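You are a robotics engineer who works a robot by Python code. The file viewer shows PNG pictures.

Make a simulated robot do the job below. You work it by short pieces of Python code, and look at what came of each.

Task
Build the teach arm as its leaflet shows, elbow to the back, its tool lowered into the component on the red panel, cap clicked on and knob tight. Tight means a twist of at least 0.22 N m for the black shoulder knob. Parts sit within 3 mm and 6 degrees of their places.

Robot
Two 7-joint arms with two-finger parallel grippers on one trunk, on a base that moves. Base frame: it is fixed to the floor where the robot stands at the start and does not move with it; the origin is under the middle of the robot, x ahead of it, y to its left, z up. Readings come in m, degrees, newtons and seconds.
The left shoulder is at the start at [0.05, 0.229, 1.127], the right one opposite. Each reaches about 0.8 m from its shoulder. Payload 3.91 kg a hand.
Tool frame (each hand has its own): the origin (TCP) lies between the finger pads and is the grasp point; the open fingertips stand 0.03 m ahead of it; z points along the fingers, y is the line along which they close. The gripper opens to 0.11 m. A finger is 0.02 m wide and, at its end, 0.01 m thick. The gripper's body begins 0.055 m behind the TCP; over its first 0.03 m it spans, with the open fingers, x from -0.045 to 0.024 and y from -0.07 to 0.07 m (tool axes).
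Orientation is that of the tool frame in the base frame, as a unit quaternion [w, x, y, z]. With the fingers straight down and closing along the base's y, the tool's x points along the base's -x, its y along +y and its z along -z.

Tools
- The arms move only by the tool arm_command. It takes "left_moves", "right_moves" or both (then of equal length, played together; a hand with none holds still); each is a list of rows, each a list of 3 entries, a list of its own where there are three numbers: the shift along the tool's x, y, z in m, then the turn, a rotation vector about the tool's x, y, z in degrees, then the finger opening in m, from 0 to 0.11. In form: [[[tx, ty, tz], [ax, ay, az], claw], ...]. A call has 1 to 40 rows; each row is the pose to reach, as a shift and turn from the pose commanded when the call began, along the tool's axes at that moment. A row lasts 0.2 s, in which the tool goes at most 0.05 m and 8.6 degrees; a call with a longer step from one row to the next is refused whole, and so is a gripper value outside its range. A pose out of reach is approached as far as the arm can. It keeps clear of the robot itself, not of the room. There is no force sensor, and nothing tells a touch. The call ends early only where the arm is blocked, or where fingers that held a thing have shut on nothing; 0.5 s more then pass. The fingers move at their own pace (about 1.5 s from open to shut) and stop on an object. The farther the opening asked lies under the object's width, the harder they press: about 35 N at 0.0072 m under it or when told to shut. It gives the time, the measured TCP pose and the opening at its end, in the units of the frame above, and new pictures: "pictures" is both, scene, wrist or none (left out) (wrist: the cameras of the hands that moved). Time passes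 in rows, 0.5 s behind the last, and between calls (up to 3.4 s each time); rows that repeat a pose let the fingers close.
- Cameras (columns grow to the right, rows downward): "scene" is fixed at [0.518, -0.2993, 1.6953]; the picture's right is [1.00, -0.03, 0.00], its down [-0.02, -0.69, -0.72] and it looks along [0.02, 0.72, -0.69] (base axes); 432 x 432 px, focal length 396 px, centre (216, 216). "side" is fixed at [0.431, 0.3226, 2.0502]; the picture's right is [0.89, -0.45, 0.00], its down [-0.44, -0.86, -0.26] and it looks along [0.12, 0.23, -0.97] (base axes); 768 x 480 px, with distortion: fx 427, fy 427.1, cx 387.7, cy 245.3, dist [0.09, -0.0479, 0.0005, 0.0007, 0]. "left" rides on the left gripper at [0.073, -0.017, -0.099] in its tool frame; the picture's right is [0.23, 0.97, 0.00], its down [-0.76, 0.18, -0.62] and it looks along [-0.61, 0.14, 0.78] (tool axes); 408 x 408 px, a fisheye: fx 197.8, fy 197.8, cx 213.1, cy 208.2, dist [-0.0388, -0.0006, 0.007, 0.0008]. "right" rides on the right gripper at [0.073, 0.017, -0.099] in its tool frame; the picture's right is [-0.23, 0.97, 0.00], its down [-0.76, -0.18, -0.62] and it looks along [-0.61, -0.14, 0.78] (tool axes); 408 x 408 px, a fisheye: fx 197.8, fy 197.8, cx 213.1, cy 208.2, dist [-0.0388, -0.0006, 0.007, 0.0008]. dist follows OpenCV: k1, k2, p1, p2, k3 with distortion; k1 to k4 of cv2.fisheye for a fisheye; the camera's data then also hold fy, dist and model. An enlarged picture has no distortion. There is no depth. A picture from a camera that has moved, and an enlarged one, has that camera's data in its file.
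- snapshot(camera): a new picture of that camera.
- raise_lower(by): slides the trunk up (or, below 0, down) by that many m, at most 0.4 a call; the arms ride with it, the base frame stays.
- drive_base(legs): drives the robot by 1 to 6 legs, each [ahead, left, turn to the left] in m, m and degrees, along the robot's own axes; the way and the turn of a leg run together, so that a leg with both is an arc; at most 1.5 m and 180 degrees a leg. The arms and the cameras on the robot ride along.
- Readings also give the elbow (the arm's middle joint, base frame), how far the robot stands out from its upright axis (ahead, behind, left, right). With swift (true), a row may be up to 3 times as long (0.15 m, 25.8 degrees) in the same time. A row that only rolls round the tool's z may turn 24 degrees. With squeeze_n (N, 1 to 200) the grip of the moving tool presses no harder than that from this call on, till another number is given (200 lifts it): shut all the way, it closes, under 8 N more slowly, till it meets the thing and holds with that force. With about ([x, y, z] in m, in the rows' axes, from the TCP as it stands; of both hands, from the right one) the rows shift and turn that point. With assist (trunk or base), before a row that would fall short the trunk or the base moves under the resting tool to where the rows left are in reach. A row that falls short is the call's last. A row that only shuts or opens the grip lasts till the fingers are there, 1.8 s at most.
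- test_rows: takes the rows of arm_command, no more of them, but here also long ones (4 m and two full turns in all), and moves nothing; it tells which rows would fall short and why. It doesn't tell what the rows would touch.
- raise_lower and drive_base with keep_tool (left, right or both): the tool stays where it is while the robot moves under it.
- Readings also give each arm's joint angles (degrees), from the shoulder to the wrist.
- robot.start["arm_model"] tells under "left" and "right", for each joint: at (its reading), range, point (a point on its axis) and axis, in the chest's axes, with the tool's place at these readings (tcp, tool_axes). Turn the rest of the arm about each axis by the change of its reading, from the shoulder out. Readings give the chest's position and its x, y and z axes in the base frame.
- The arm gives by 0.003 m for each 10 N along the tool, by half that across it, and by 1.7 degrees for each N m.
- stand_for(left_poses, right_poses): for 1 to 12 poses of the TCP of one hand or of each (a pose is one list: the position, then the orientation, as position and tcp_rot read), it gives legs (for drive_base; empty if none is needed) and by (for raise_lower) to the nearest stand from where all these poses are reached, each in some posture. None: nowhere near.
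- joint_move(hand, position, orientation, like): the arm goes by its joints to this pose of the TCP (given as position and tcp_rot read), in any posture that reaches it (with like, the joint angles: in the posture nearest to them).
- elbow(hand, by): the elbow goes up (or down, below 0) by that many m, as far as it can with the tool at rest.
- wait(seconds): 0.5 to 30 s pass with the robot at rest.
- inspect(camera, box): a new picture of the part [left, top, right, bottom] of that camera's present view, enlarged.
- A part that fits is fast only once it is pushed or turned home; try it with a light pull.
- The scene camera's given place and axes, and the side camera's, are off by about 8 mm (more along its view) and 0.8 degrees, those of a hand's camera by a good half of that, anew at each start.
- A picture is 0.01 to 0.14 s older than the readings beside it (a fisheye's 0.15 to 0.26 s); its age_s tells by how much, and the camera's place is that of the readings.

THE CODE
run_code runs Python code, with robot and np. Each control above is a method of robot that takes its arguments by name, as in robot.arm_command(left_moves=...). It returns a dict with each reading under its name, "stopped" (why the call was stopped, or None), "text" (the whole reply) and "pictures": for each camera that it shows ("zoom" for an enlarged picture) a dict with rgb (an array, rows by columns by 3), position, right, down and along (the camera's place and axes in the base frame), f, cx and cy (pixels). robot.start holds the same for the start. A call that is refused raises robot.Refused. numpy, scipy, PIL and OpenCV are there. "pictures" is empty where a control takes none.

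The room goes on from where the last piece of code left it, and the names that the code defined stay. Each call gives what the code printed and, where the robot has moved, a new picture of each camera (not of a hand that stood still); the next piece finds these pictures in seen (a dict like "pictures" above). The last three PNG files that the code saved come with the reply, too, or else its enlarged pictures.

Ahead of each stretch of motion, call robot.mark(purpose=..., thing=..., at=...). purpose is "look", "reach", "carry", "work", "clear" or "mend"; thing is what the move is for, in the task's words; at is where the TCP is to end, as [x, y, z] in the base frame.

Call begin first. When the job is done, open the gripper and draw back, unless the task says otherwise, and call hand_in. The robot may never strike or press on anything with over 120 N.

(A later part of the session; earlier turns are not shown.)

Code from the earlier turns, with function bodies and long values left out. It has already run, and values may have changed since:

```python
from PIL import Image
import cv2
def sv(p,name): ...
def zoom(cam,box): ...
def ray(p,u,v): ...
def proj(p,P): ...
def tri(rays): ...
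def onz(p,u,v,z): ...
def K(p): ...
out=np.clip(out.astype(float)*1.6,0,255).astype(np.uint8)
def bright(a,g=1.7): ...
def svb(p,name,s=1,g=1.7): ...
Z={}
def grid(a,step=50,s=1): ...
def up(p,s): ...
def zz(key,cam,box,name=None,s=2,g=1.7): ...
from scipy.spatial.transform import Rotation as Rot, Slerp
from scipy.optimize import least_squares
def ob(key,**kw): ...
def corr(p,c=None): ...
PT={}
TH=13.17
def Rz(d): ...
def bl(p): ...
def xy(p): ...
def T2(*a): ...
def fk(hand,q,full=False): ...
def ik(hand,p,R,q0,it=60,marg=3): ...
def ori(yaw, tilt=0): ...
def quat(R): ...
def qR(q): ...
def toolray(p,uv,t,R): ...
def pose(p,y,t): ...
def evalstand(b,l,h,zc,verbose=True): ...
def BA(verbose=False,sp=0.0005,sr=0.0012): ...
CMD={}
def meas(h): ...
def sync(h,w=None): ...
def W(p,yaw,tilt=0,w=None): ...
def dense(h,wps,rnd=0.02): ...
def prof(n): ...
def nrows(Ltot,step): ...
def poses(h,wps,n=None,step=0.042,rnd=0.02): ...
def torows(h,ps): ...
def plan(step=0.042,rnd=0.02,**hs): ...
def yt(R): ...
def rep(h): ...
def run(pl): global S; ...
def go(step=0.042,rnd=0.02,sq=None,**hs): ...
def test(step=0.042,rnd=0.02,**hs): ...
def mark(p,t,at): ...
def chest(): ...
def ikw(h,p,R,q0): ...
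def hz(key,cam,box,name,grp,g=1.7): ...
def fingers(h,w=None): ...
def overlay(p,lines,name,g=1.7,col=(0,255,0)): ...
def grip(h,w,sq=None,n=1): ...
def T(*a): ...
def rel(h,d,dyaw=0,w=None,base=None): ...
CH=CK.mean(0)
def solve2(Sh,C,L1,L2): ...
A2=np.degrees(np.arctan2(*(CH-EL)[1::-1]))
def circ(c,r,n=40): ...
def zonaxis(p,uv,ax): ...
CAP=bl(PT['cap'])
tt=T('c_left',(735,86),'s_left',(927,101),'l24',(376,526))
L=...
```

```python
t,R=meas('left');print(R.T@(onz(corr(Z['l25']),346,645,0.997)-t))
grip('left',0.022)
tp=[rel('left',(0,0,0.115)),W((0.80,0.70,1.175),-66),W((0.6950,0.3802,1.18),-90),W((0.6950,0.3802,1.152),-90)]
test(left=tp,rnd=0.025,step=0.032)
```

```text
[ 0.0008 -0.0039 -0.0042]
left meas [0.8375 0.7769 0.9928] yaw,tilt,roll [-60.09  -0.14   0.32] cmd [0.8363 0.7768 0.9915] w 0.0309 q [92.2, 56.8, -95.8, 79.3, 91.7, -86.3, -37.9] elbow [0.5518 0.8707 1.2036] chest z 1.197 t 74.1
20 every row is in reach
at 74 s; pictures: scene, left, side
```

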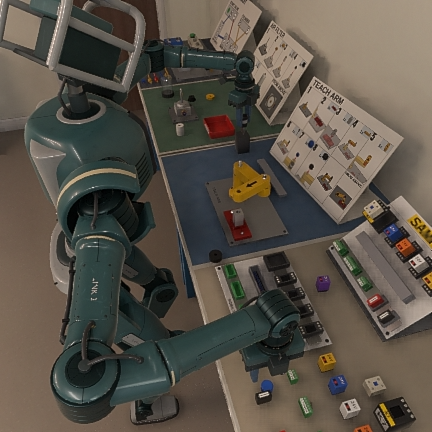

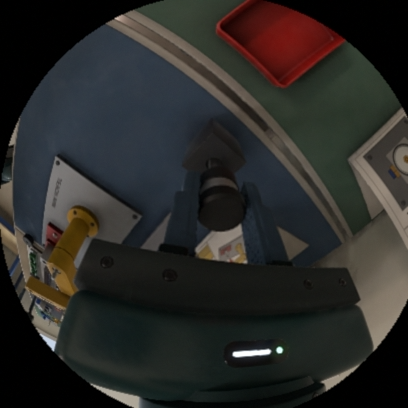

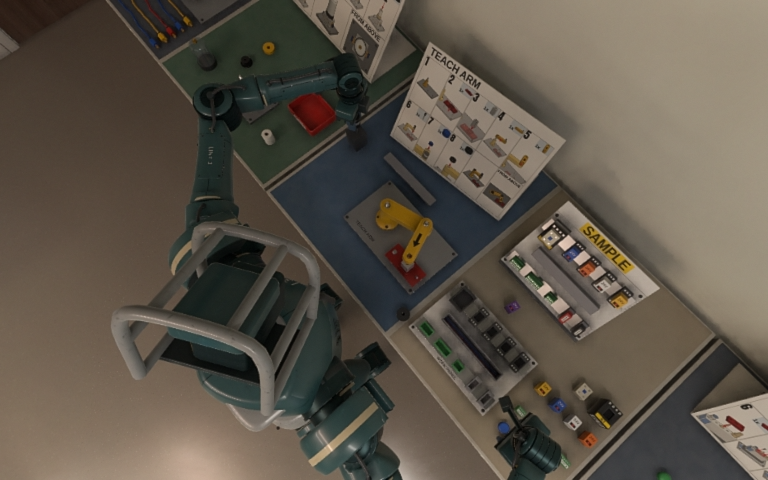

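```python
mark('carry','tool',(0.695,0.3802,1.04))
go(left=[rel('left',(-0.0013,-0.0008,0.008)),rel('left',(-0.0013,-0.0008,0.105))],step=0.02,rnd=0)
zz('c26','scene',[195,65,295,165],'a.png',g=2.3);hz('l26','left',[160,110,290,240],'c.png','L26',2.2)
zz('s26','side',[295,70,423,160],'b.png',g=2.3)
```

```text
left meas [0.8351 0.7768 1.0976] yaw,tilt,roll [-60.2   -0.09   0.21] cmd [0.835  0.776  1.0965] w 0.0309 q [102.8, 55.6, -92.9, 77.4, 95.2, -99.0, -38.3] elbow [0.551  0.8682 1.2414] chest z 1.1969 t 75.9
at 76 s; pictures: scene, left, side, a.png, c.png, b.png
```

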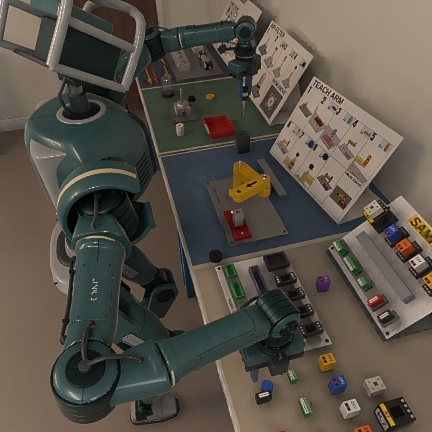

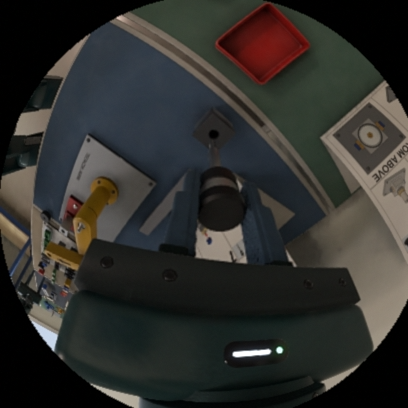

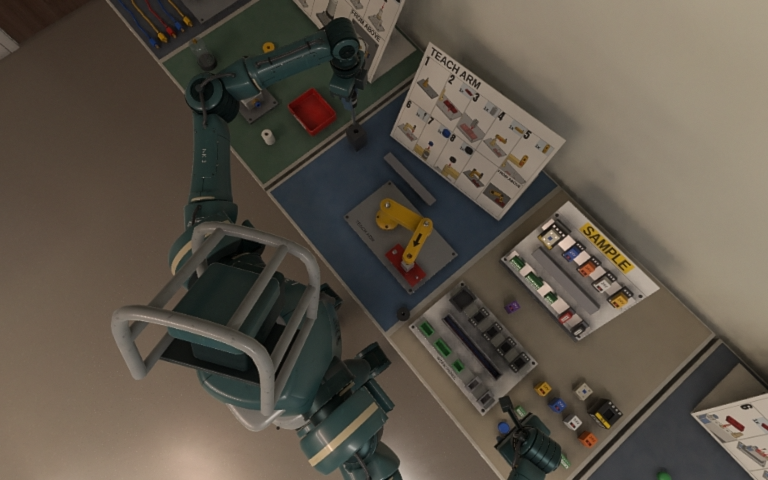

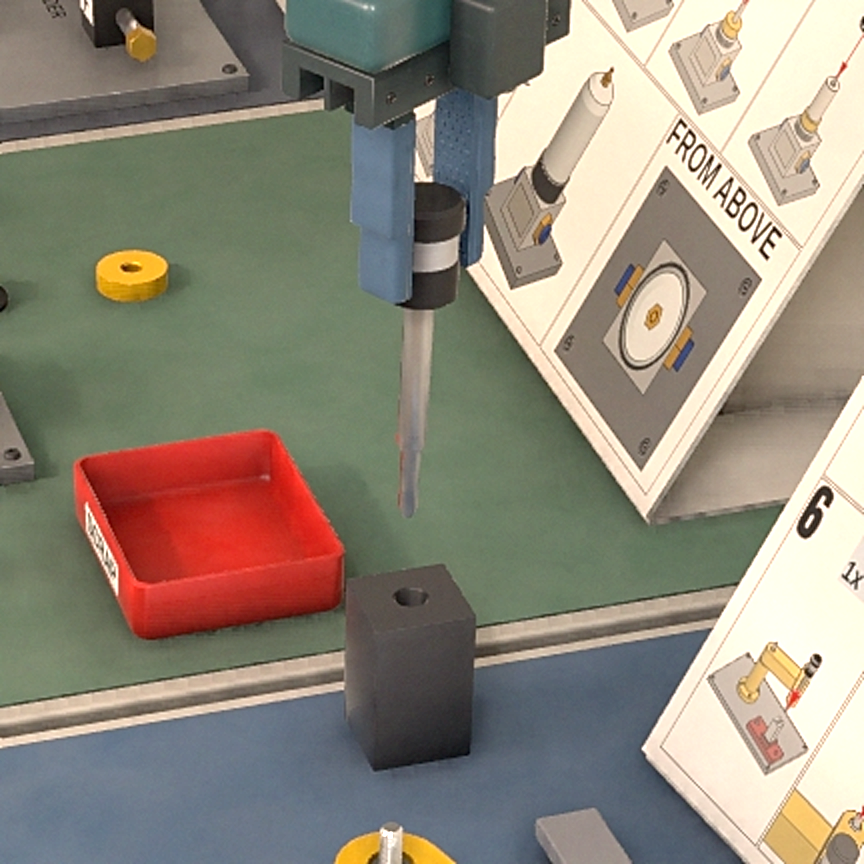

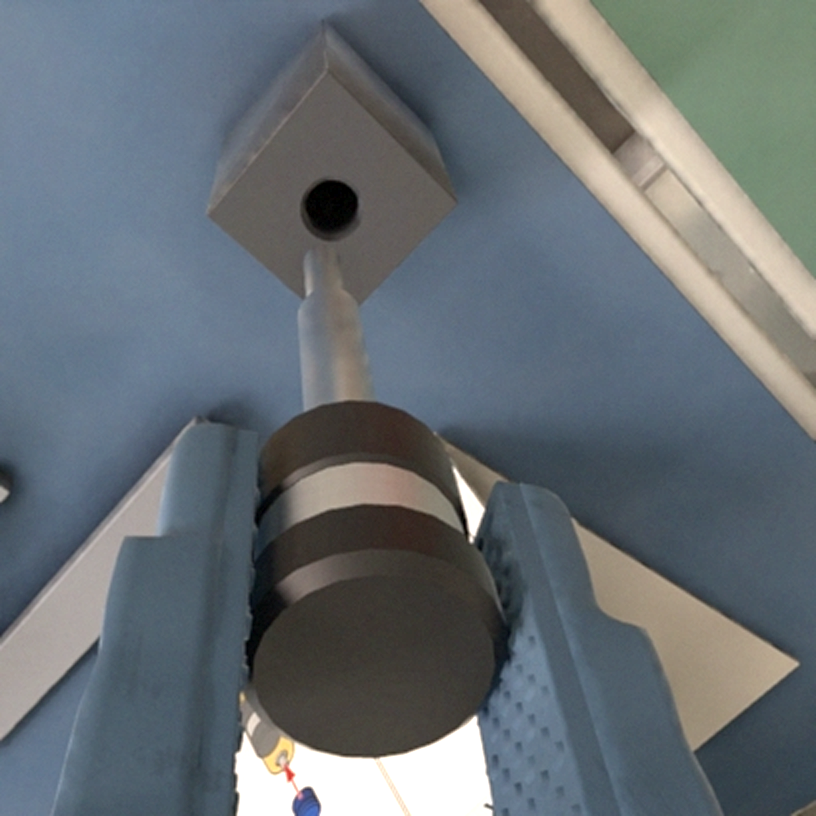

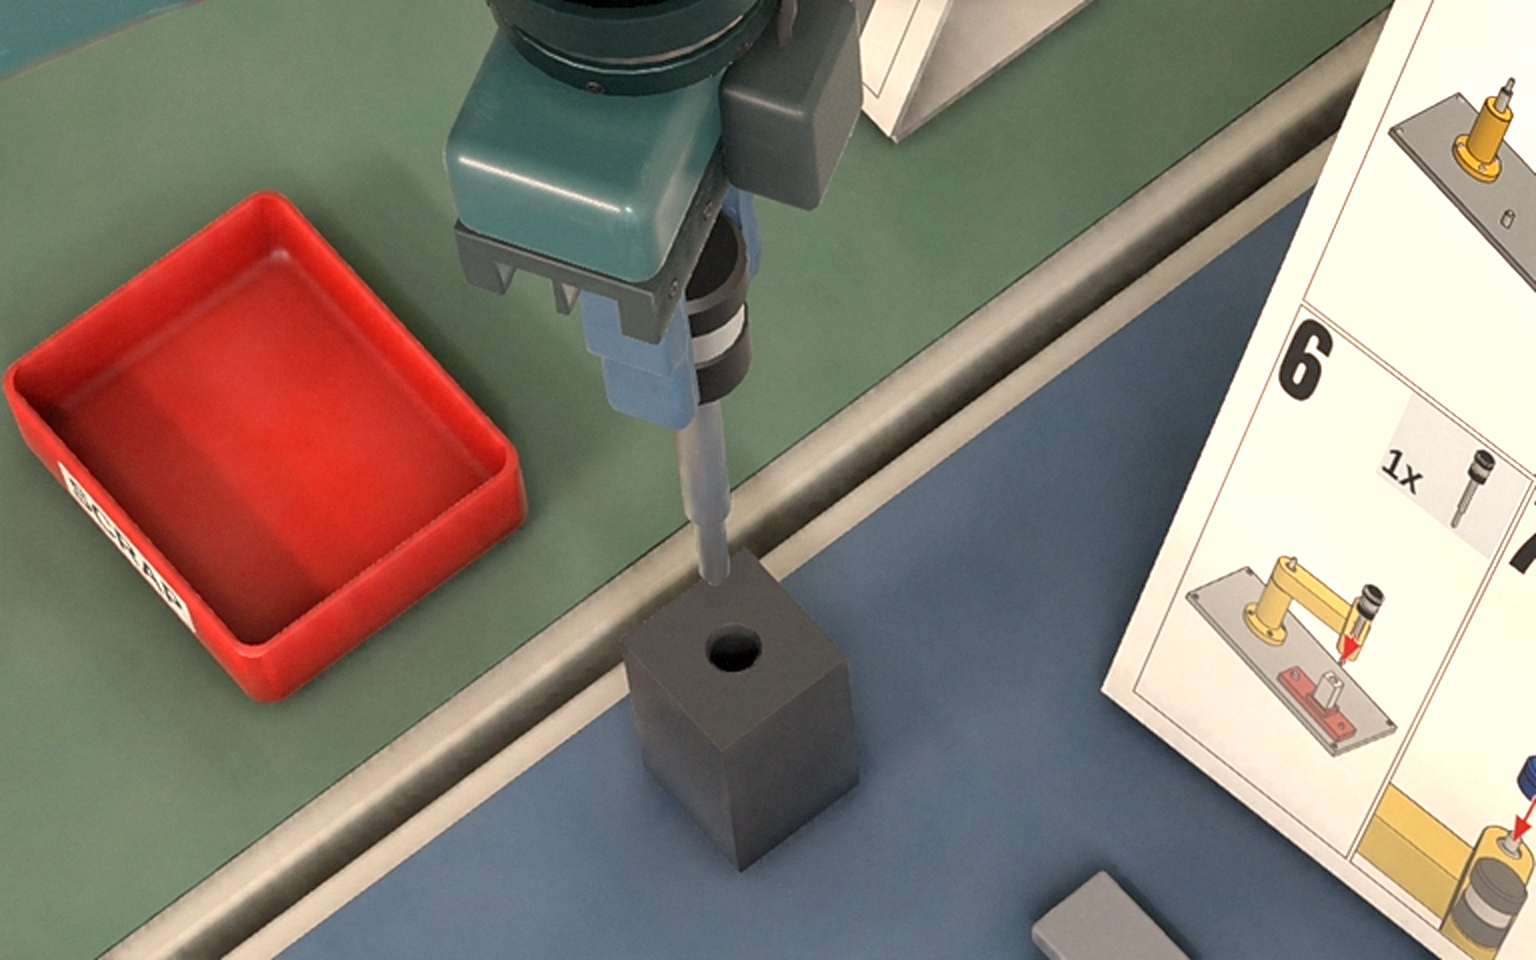

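```python
def axisfit(obs,z0,z1,init):
    def res(x):
        A=xy([x[0],x[1],z0]);B=xy([x[2],x[3],z1]);r=[]
        for k,uvs in obs.items():
            a,b=proj(corr(Z[k]),np.array([A,B]));n=np.array([a[1]-b[1],b[0]-a[0]]);n/=np.linalg.norm(n)
            r+=[(np.array(uv)-a)@n for uv in uvs]
        return r
    s=least_squares(res,list(init)*2,x_scale=1e-3);print('res',np.round(s.fun,1));return np.array([*s.x[:2],z0]),np.array([*s.x[2:],z1])
t,R=meas('left')
A,B=axisfit({'c26':[(418,315),(411,440),(408.5,505)],'s26':[(702,440),(708,510),(713.5,570)],'l26':[(336,395),(329,315),(322,262),(374,667)]},1.10,0.965,(0.835,0.777))
print(A,B,R.T@(xy(A)-t),R.T@(xy(B)-t))
tip=T('c26',(408,517),'s26',(715,577),'l26',(321,255));print(R.T@(xy(tip)-t))
stp=T('c26',(411,445),'s26',(708,508),'l26',(329,316));print(R.T@(xy(stp)-t))
top=onz(corr(Z['l26']),374,667,t[2]+0.0045);print(R.T@(top-t))
print(zonaxis(Z['c26'],(408,519),B))
```

```text
res [ 0.3 -0.7 -2.3 -0.4  0.7  1.3 -2.4  0.8  0.6  0.7]
[0.8367 0.7748 1.1   ] [0.8319 0.7735 0.965 ] [-0.0024  0.0004 -0.0024] [-0.0014 -0.005   0.1326]
[0.8326 0.774  0.9643] [0.92 1.35 0.79]
[-0.0013 -0.004   0.1333]
[0.8335 0.7741 0.9972] [0.67 0.93 0.49]
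[-0.0016 -0.0031  0.1004]
[-0.0016  0.0003 -0.0045]
[0.8328 0.7732 0.9629]
at 76 s; pictures: none, as the robot has not moved
```

```python
At=R.T@(xy(A)-t);Bt=R.T@(xy(B)-t);ax=(Bt-At)/np.linalg.norm(Bt-At);tipt=Bt+ax*0.002
def upright(yaw,ax):
    R1=ori(yaw+TH);v=R1@ax;c=np.cross(v,[0,0,-1.]);return Rot.from_rotvec(c/np.linalg.norm(c)*np.arcsin(np.linalg.norm(c))).as_matrix()@R1
Rt=upright(-90,ax);pt=xy([0.6952,0.3801,1.0043+0.008])-Rt@tipt;print(bl(pt),yt(Rt))
mark('carry','tool',bl(pt)-[0,0,0.108])
go(left=[W((0.815,0.73,1.172),-64),(pt+[0,0,0.028],Rt,None),(pt,Rt,None)],rnd=0.025,step=0.034)
zz('c27','scene',[195,115,295,225],'a.png',g=2.0);hz('l27','left',[170,110,260,200],'c.png','L27',2.0)
zz('s27','side',[350,205,478,285],'b.png',g=2.0)
```

```text
[0.6949 0.3825 1.147 ] [-89.99   0.44   2.27]
left meas [0.6975 0.383  1.1464] yaw,tilt,roll [-90.24   0.83   2.27] cmd [0.6949 0.3825 1.147 ] w 0.0309 q [110.5, 14.8, -86.5, 99.6, 108.8, -94.1, -4.1] elbow [0.6512 0.6812 1.3048] chest z 1.1965 t 79.6
at 80 s; pictures: scene, left, side, a.png, c.png, b.png
```

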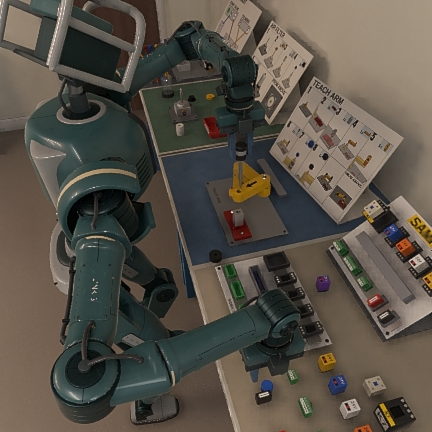

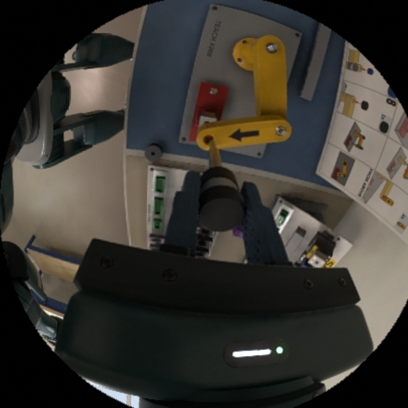

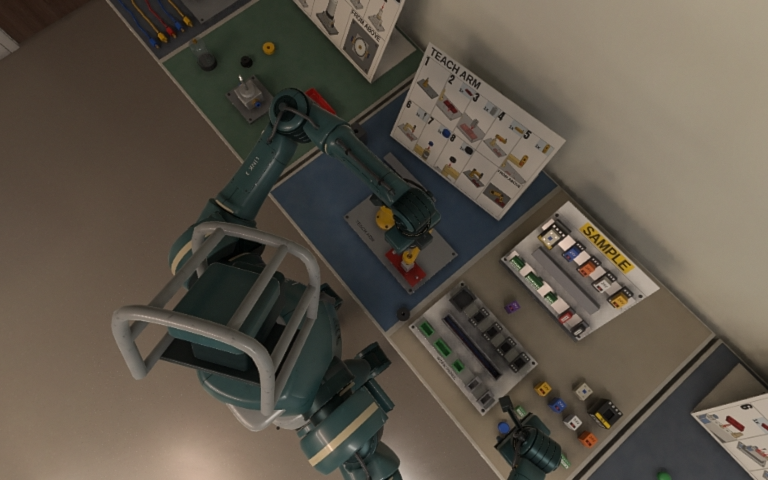

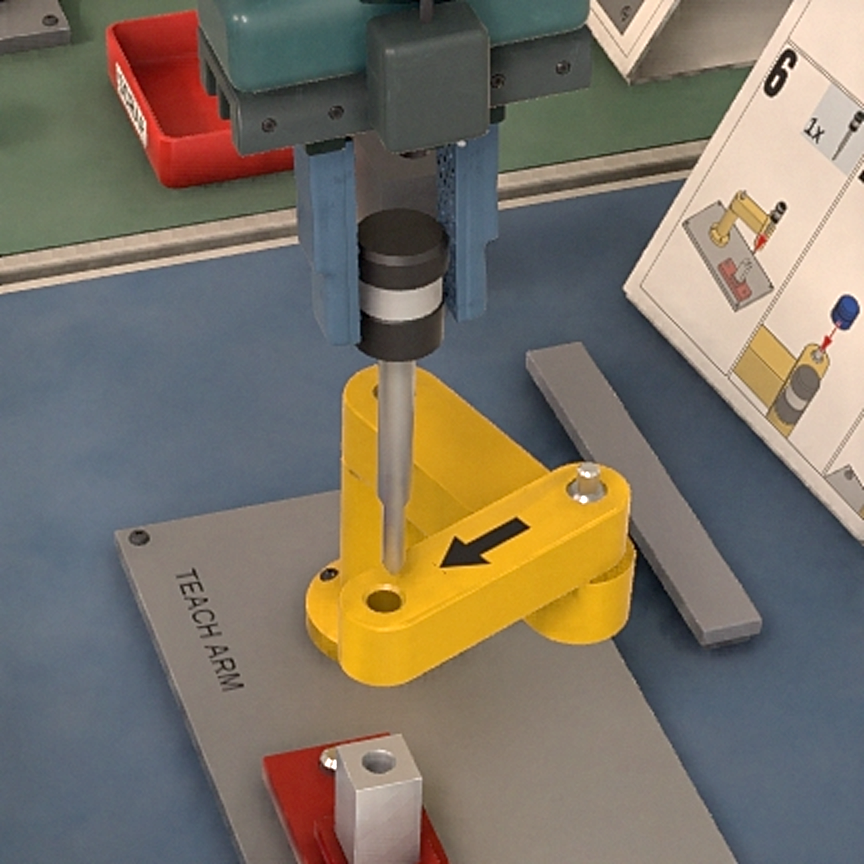

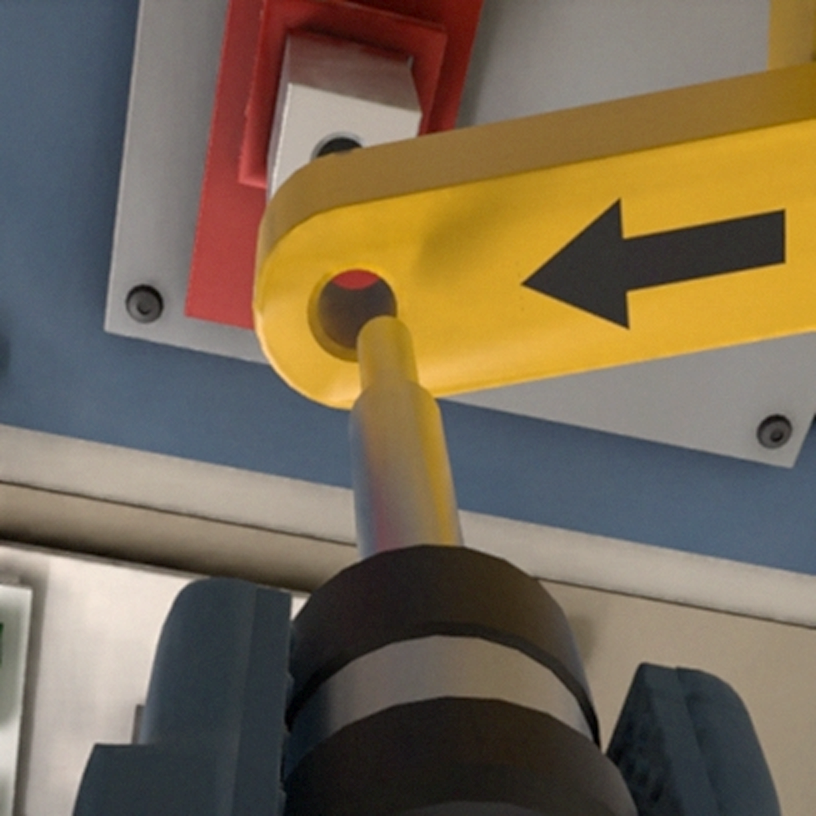

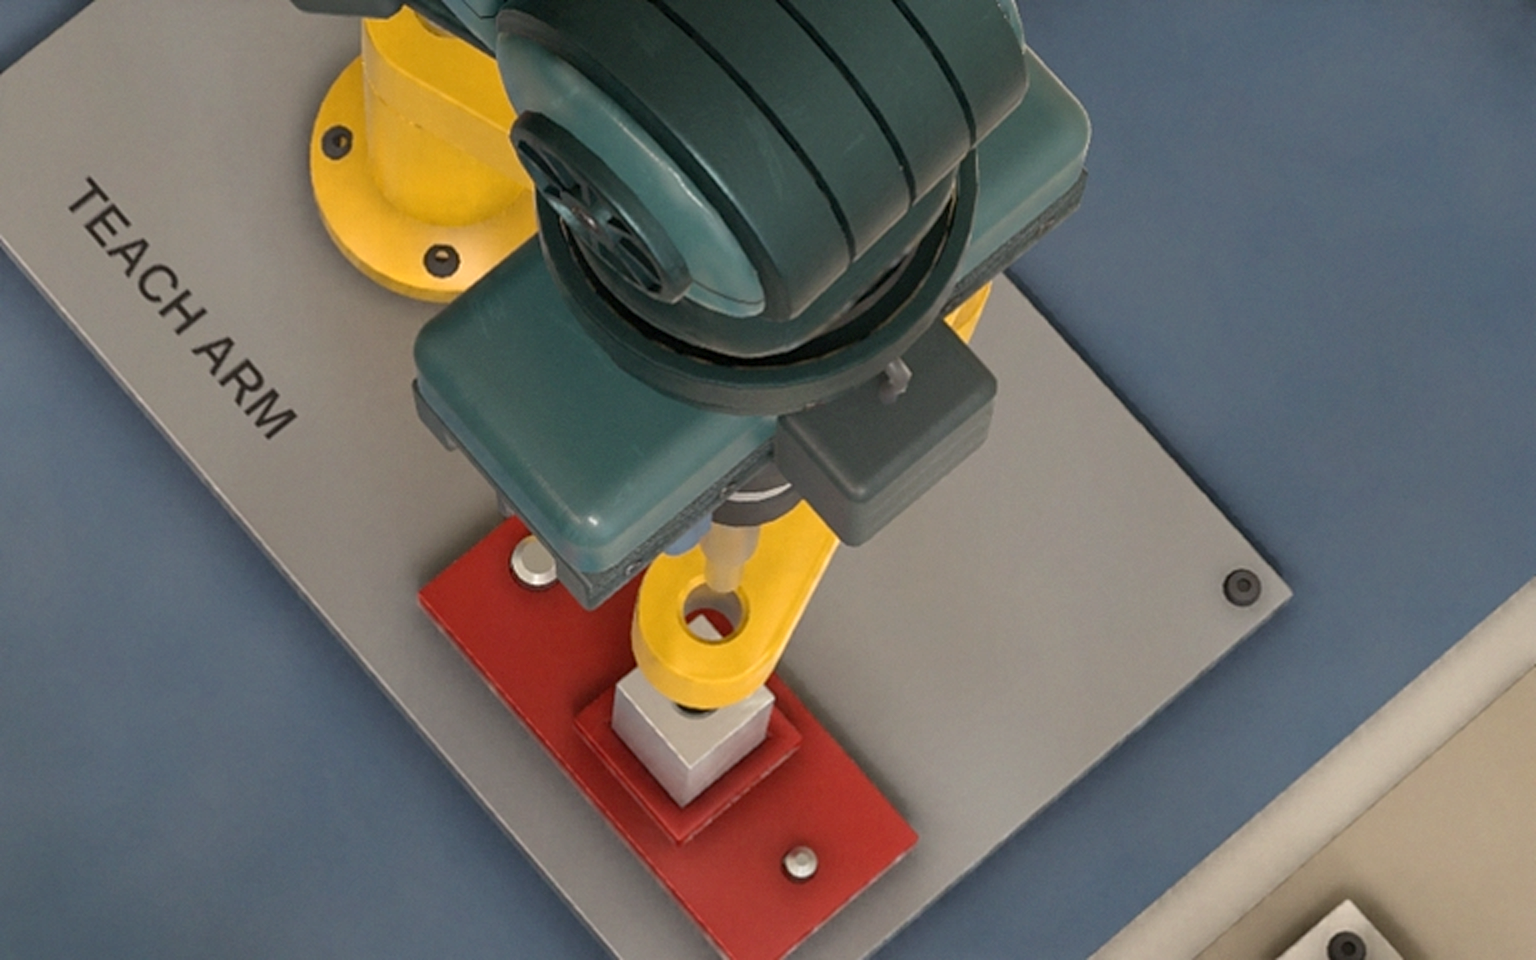

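```python
A,B=axisfit({'c27':[(403,232),(397.5,365),(394.5,495),(393,560)],'s27':[(730,535),(724,580)],'l27':[(410,540),(394,420),(385,345)]},1.15,1.013,(0.697,0.382));print(A,B)
tip=T('c27',(393,573),'s27',(724,583))
dev=bl(meas('left')[0]-CMD['left'][0]);d=np.array([0.6952,0.3801,0])-(tip+B)/2+0.7*dev;print(d)
go(left=[rel('left',(d[0],d[1],-0.006))],step=0.0025)
zz('c28','scene',[195,125,285,215],'a.png',g=2.0);hz('l28','left',[170,110,260,200],'c.png','L28',2.0)
zz('s28','side',[350,205,478,285],'b.png',g=2.0)
```

```text
res [-1.3  0.8  0.5  0.3  1.1 -1.2 -0.2 -0.3  0.6]
[0.6987 0.3823 1.15  ] [0.6988 0.3818 1.013 ]
[0.6987 0.3813 1.0142] [0.04 0.04]
[-0.0017 -0.0012 -1.014 ]
left meas [0.693  0.3808 1.1429] yaw,tilt,roll [-90.08   0.6    2.38] cmd [0.6931 0.3813 1.141 ] w 0.0309 q [110.1, 14.5, -86.8, 100.6, 108.4, -93.5, -3.1] elbow [0.6545 0.6823 1.3024] chest z 1.1965 t 80.9
at 81 s; pictures: scene, left, side, a.png, c.png, b.png
```

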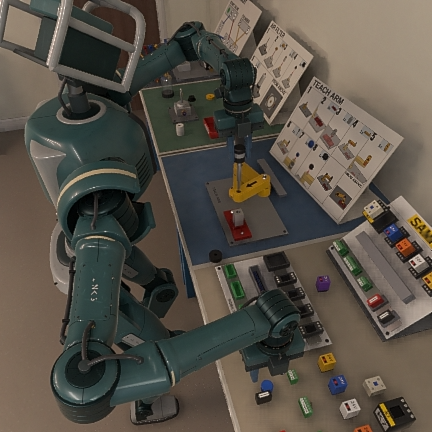

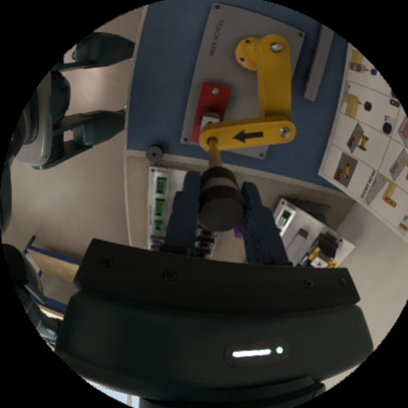

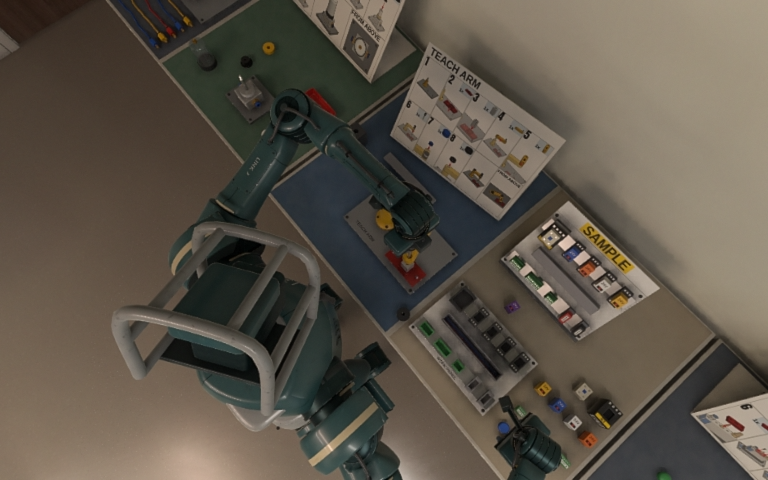

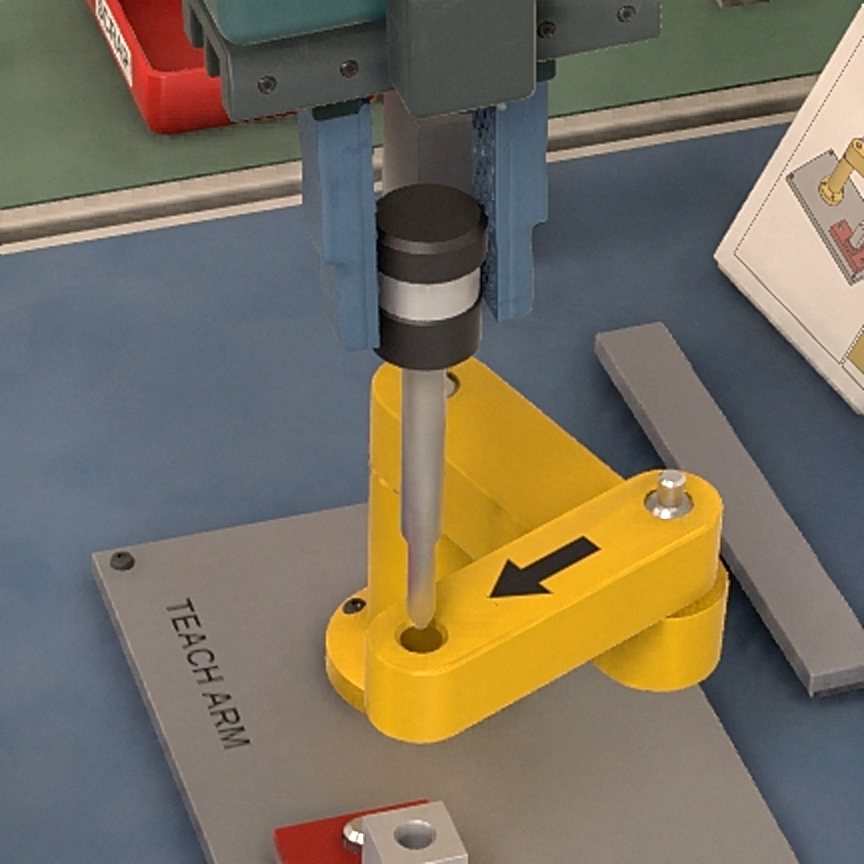

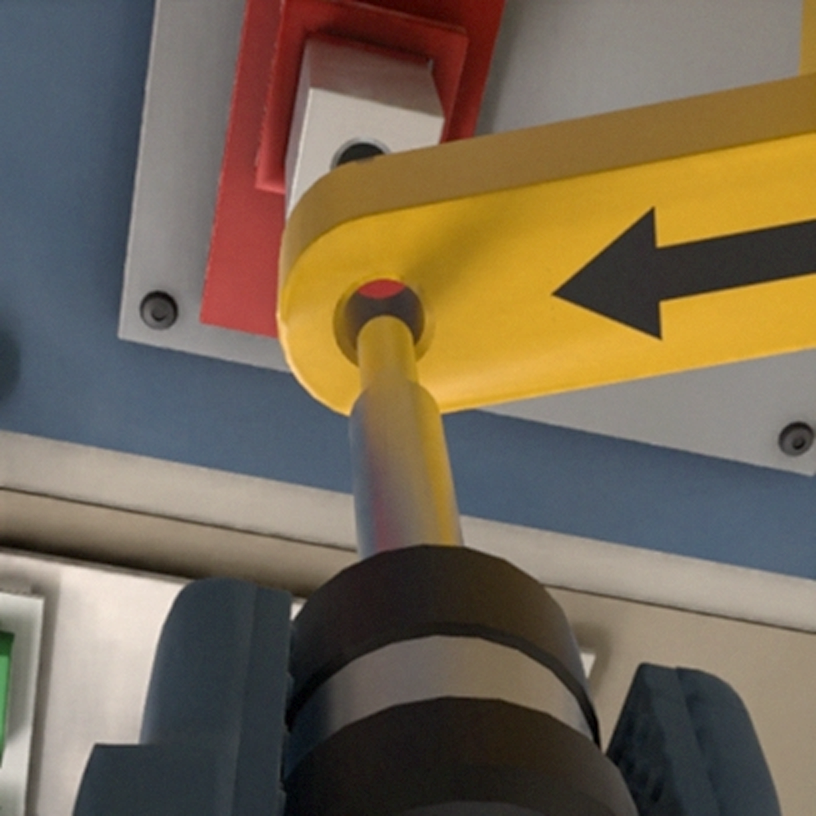

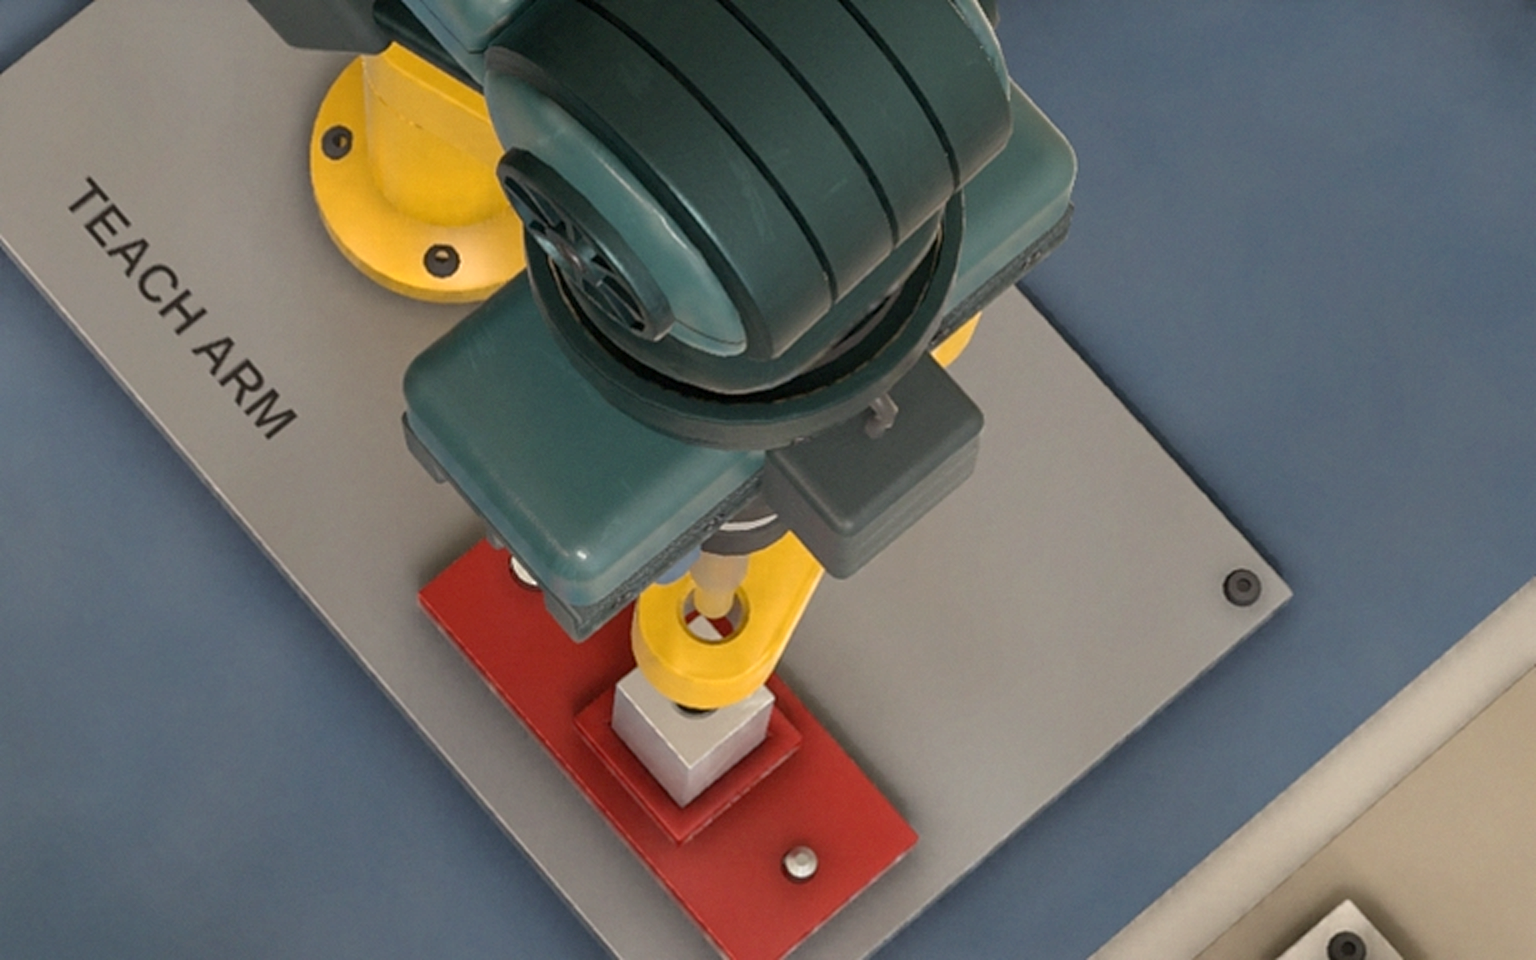

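```python
tip=T('c28',(421.5,626),'s28',(714,607))
mark('work','tool through the forearm into the component',(0.6936,0.3812,1.037))
go(left=[rel('left',(0.0005,-0.0001,-0.004)),rel('left',(0.0005,-0.0001,-0.075))],step=0.007,rnd=0)
zz('c29','scene',[195,145,285,235],'a.png',g=2.0);hz('l29','left',[170,100,290,220],'c.png','L29',2.0)
```

```text
[0.695  0.3797 1.0083] [0.06 0.06]
left meas [0.6934 0.3804 1.0658] yaw,tilt,roll [-90.24   0.6    2.38] cmd [0.6936 0.3812 1.066 ] w 0.0309 q [103.6, 14.8, -93.0, 105.1, 100.4, -86.4, -0.6] elbow [0.6635 0.6852 1.2673] chest z 1.1972 t 84.0
at 84 s; pictures: scene, left, side, a.png, c.png
```

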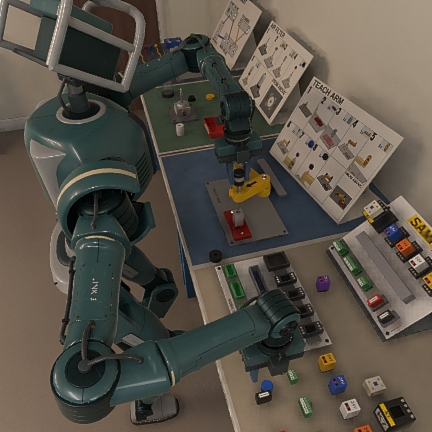

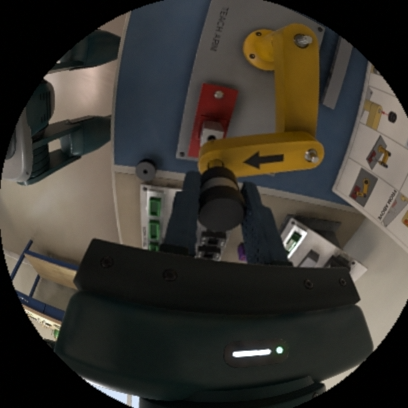

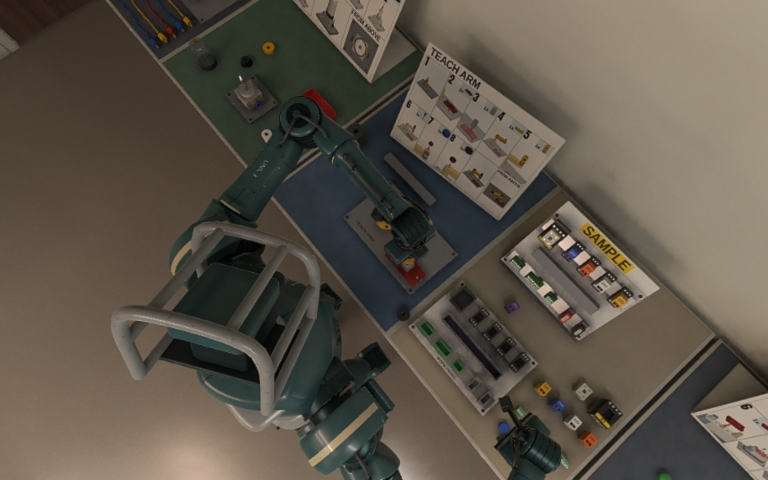

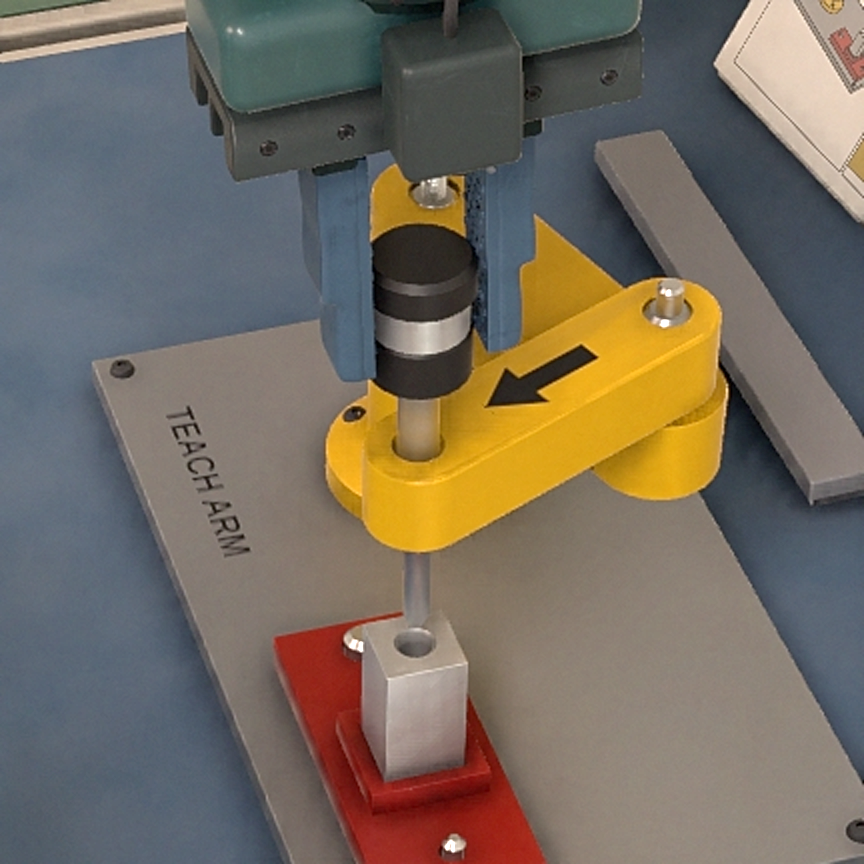

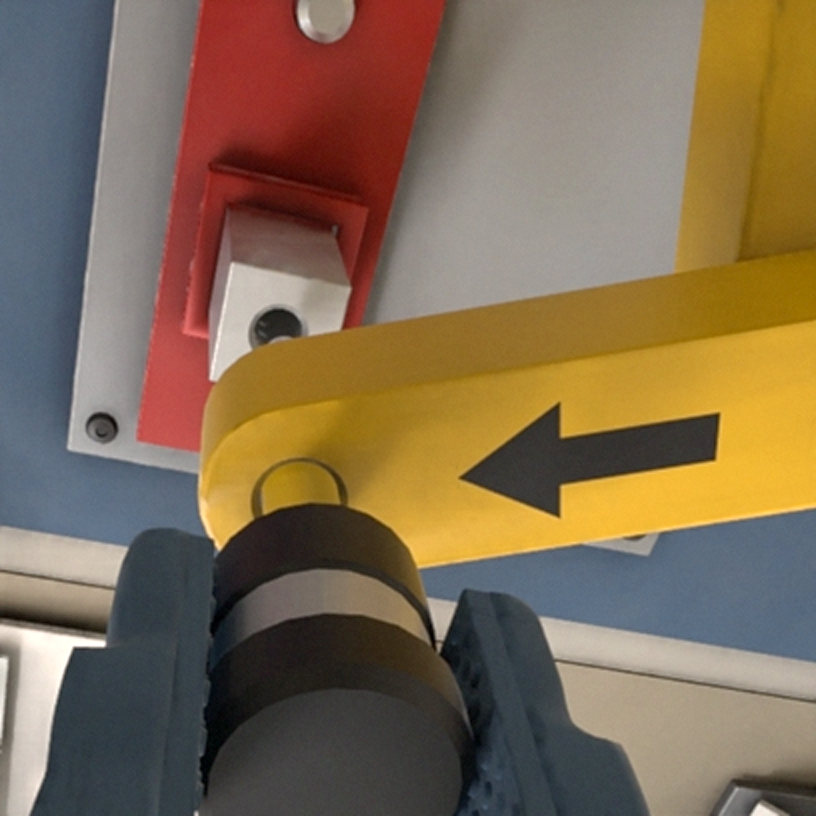

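```python
print(zonaxis(Z['c29'],(424,253),CH),zonaxis(Z['c29'],(416,628),CH))
go(left=[rel('left',(0,0,-0.0278))],step=0.004)
zz('c30','scene',[205,155,277,227],'a.png',g=2.0);hz('l30','left',[170,100,290,220],'c.png','L30',2.0)
```

```text
[0.6947 0.3803 1.0723] [0.6951 0.3802 0.9324]
left meas [0.694  0.3797 1.0391] yaw,tilt,roll [-90.24   0.6    2.38] cmd [0.6936 0.3812 1.0382] w 0.0309 q [100.9, 14.6, -95.1, 105.7, 97.1, -84.3, 0.0] elbow [0.6659 0.6782 1.2503] chest z 1.1972 t 85.9
at 86 s; pictures: scene, left, side, a.png, c.png
```

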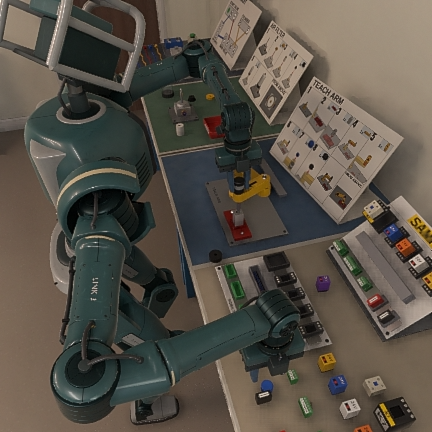

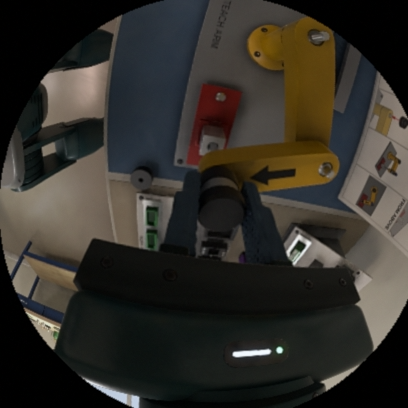

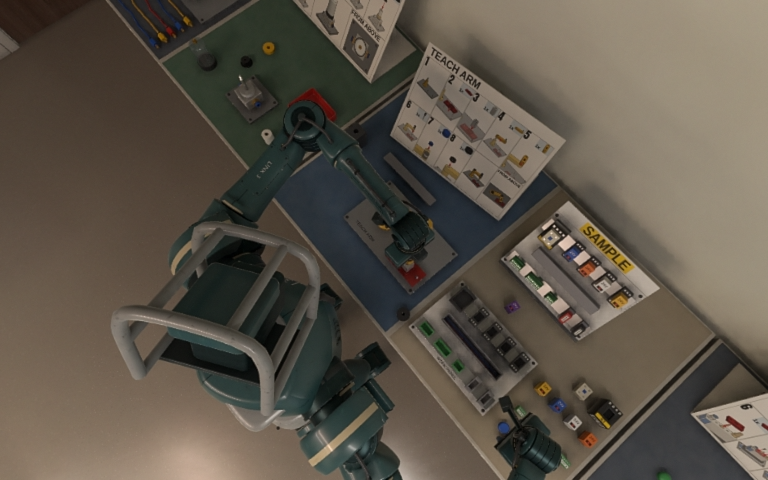

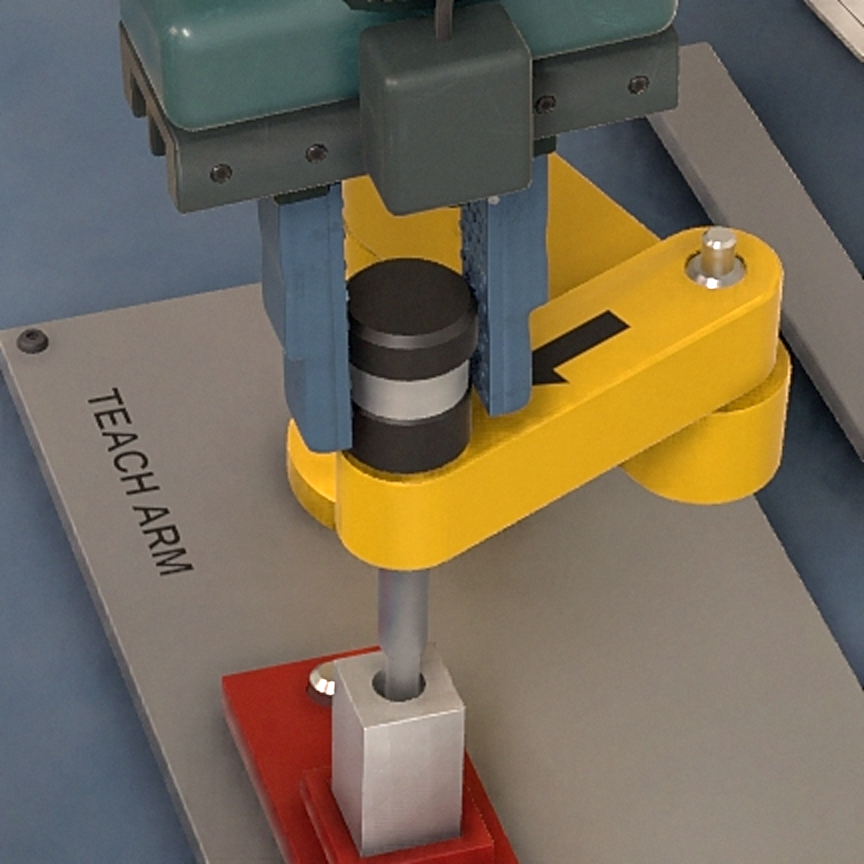

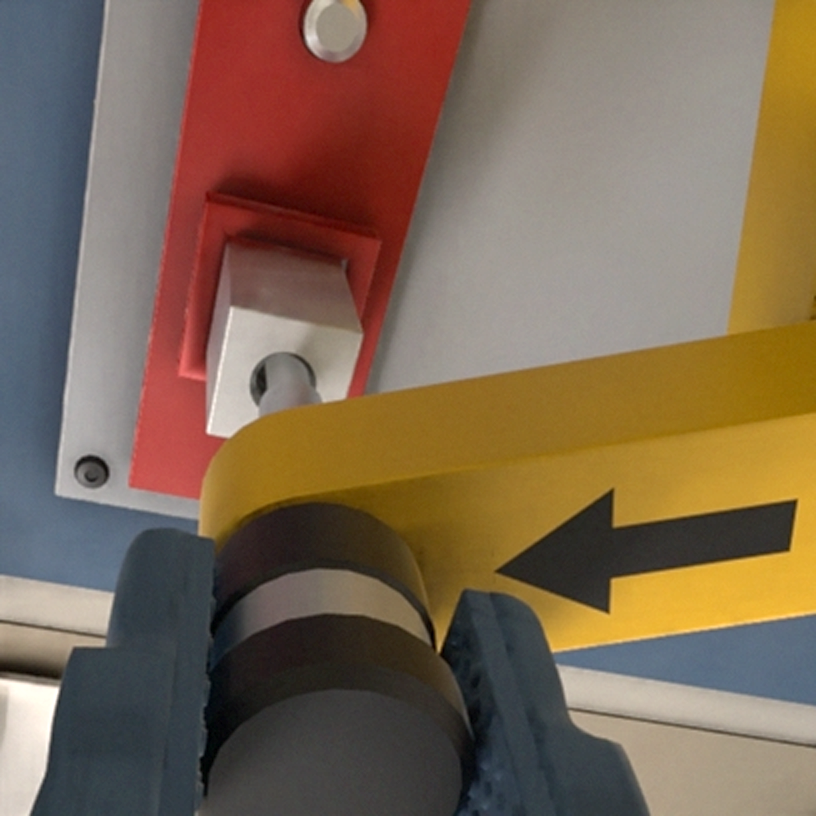

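```python
mark('clear','tool',(0.694,0.381,1.095))
grip('left',0.05)
KN=bl(PT['knob']);print(KN)
mark('reach','black shoulder knob',(KN[0],KN[1],0.93))
kp=[rel('left',(0,0,0.056),2),W((0.615,0.30,1.095),-35,0,0.058),W((KN[0],KN[1],1.02),55),W((KN[0],KN[1],0.93),55)]
test(left=kp,rnd=0.025)
hz('r31','right',[160,90,280,210],'a.png','R31')
for n in('f3','f4','f1','f2'):print(bl(PT[n]))
```

```text
left meas [0.6941 0.3803 1.0374] yaw,tilt,roll [-90.24   0.69   2.45] cmd [0.6936 0.3812 1.0382] w 0.05 q [100.8, 14.6, -95.2, 105.7, 97.0, -84.2, 0.1] elbow [0.6643 0.6825 1.253 ] chest z 1.1972 t 86.7
[0.6011 0.2872 0.8736]
25 every row is in reach
[ 0.5797 -0.1053  0.8854]
[ 0.6107 -0.1054  0.8851]
[ 0.6107 -0.1193  0.8853]
[ 0.5799 -0.1194  0.8847]
at 87 s; pictures: scene, left, side, a.png
```

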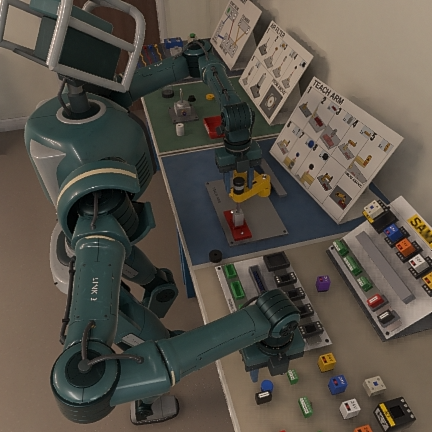

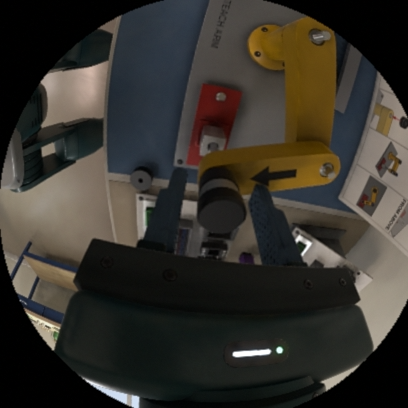

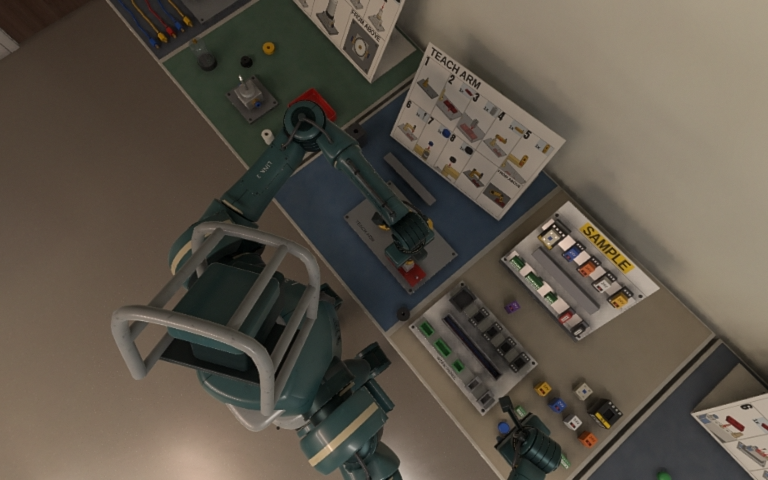

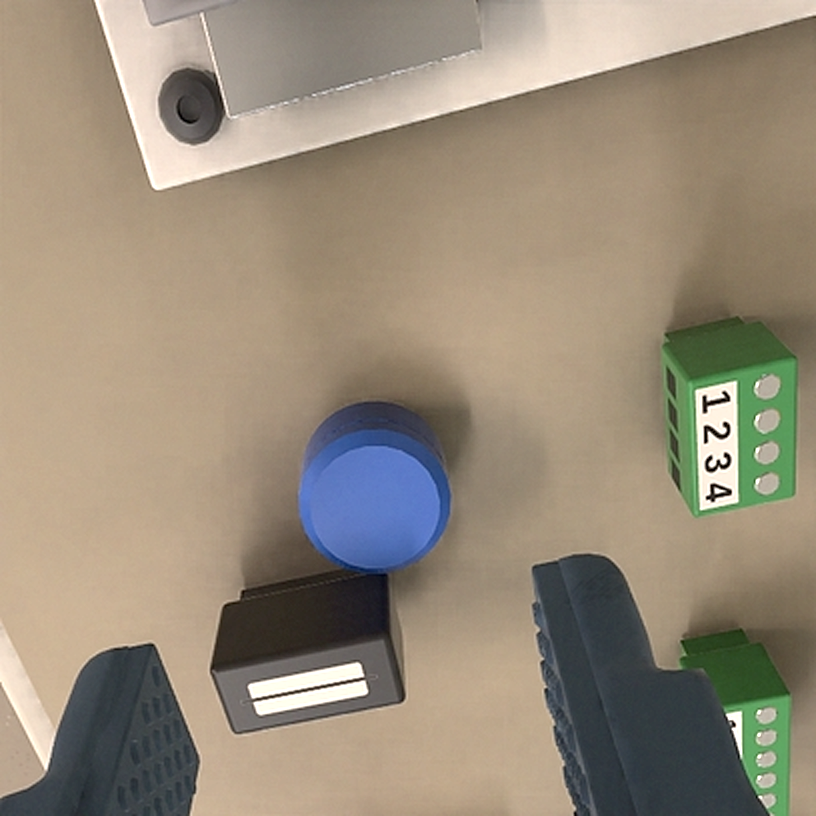

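```python
q=corr(Z['r31'])
for n,uv in dict(cap=(375,506),o2=(189,108),o2c=(155,191),t1=(767,386),t4=(767,483)).items(): print(n,(bl(onz(q,*uv,PT[n][2]))-bl(PT[n]))*1000)
cp=T('c_cap',(423,481),'s_cap',(715,519))
L=[circ(cp,0.012),circ(cp-[0,0,0.003],0.0138),circ([cp[0],cp[1],0.852],0.0138)]
overlay(Z['c_cap'],L,'a.png');overlay(Z['s_cap'],L,'b.png');overlay(Z['r_cap'],L,'c.png')
```

```text
cap [1.1514 0.4714 0.    ]
o2 [0.9265 0.7795 0.    ]
o2c [0.6646 0.7825 0.    ]
t1 [1.4662 0.6635 0.    ]
t4 [1.5633 0.5819 0.    ]
[ 0.6122 -0.0899  0.8701] [0.01 0.01]
at 87 s; pictures: a.png, b.png, c.png
```

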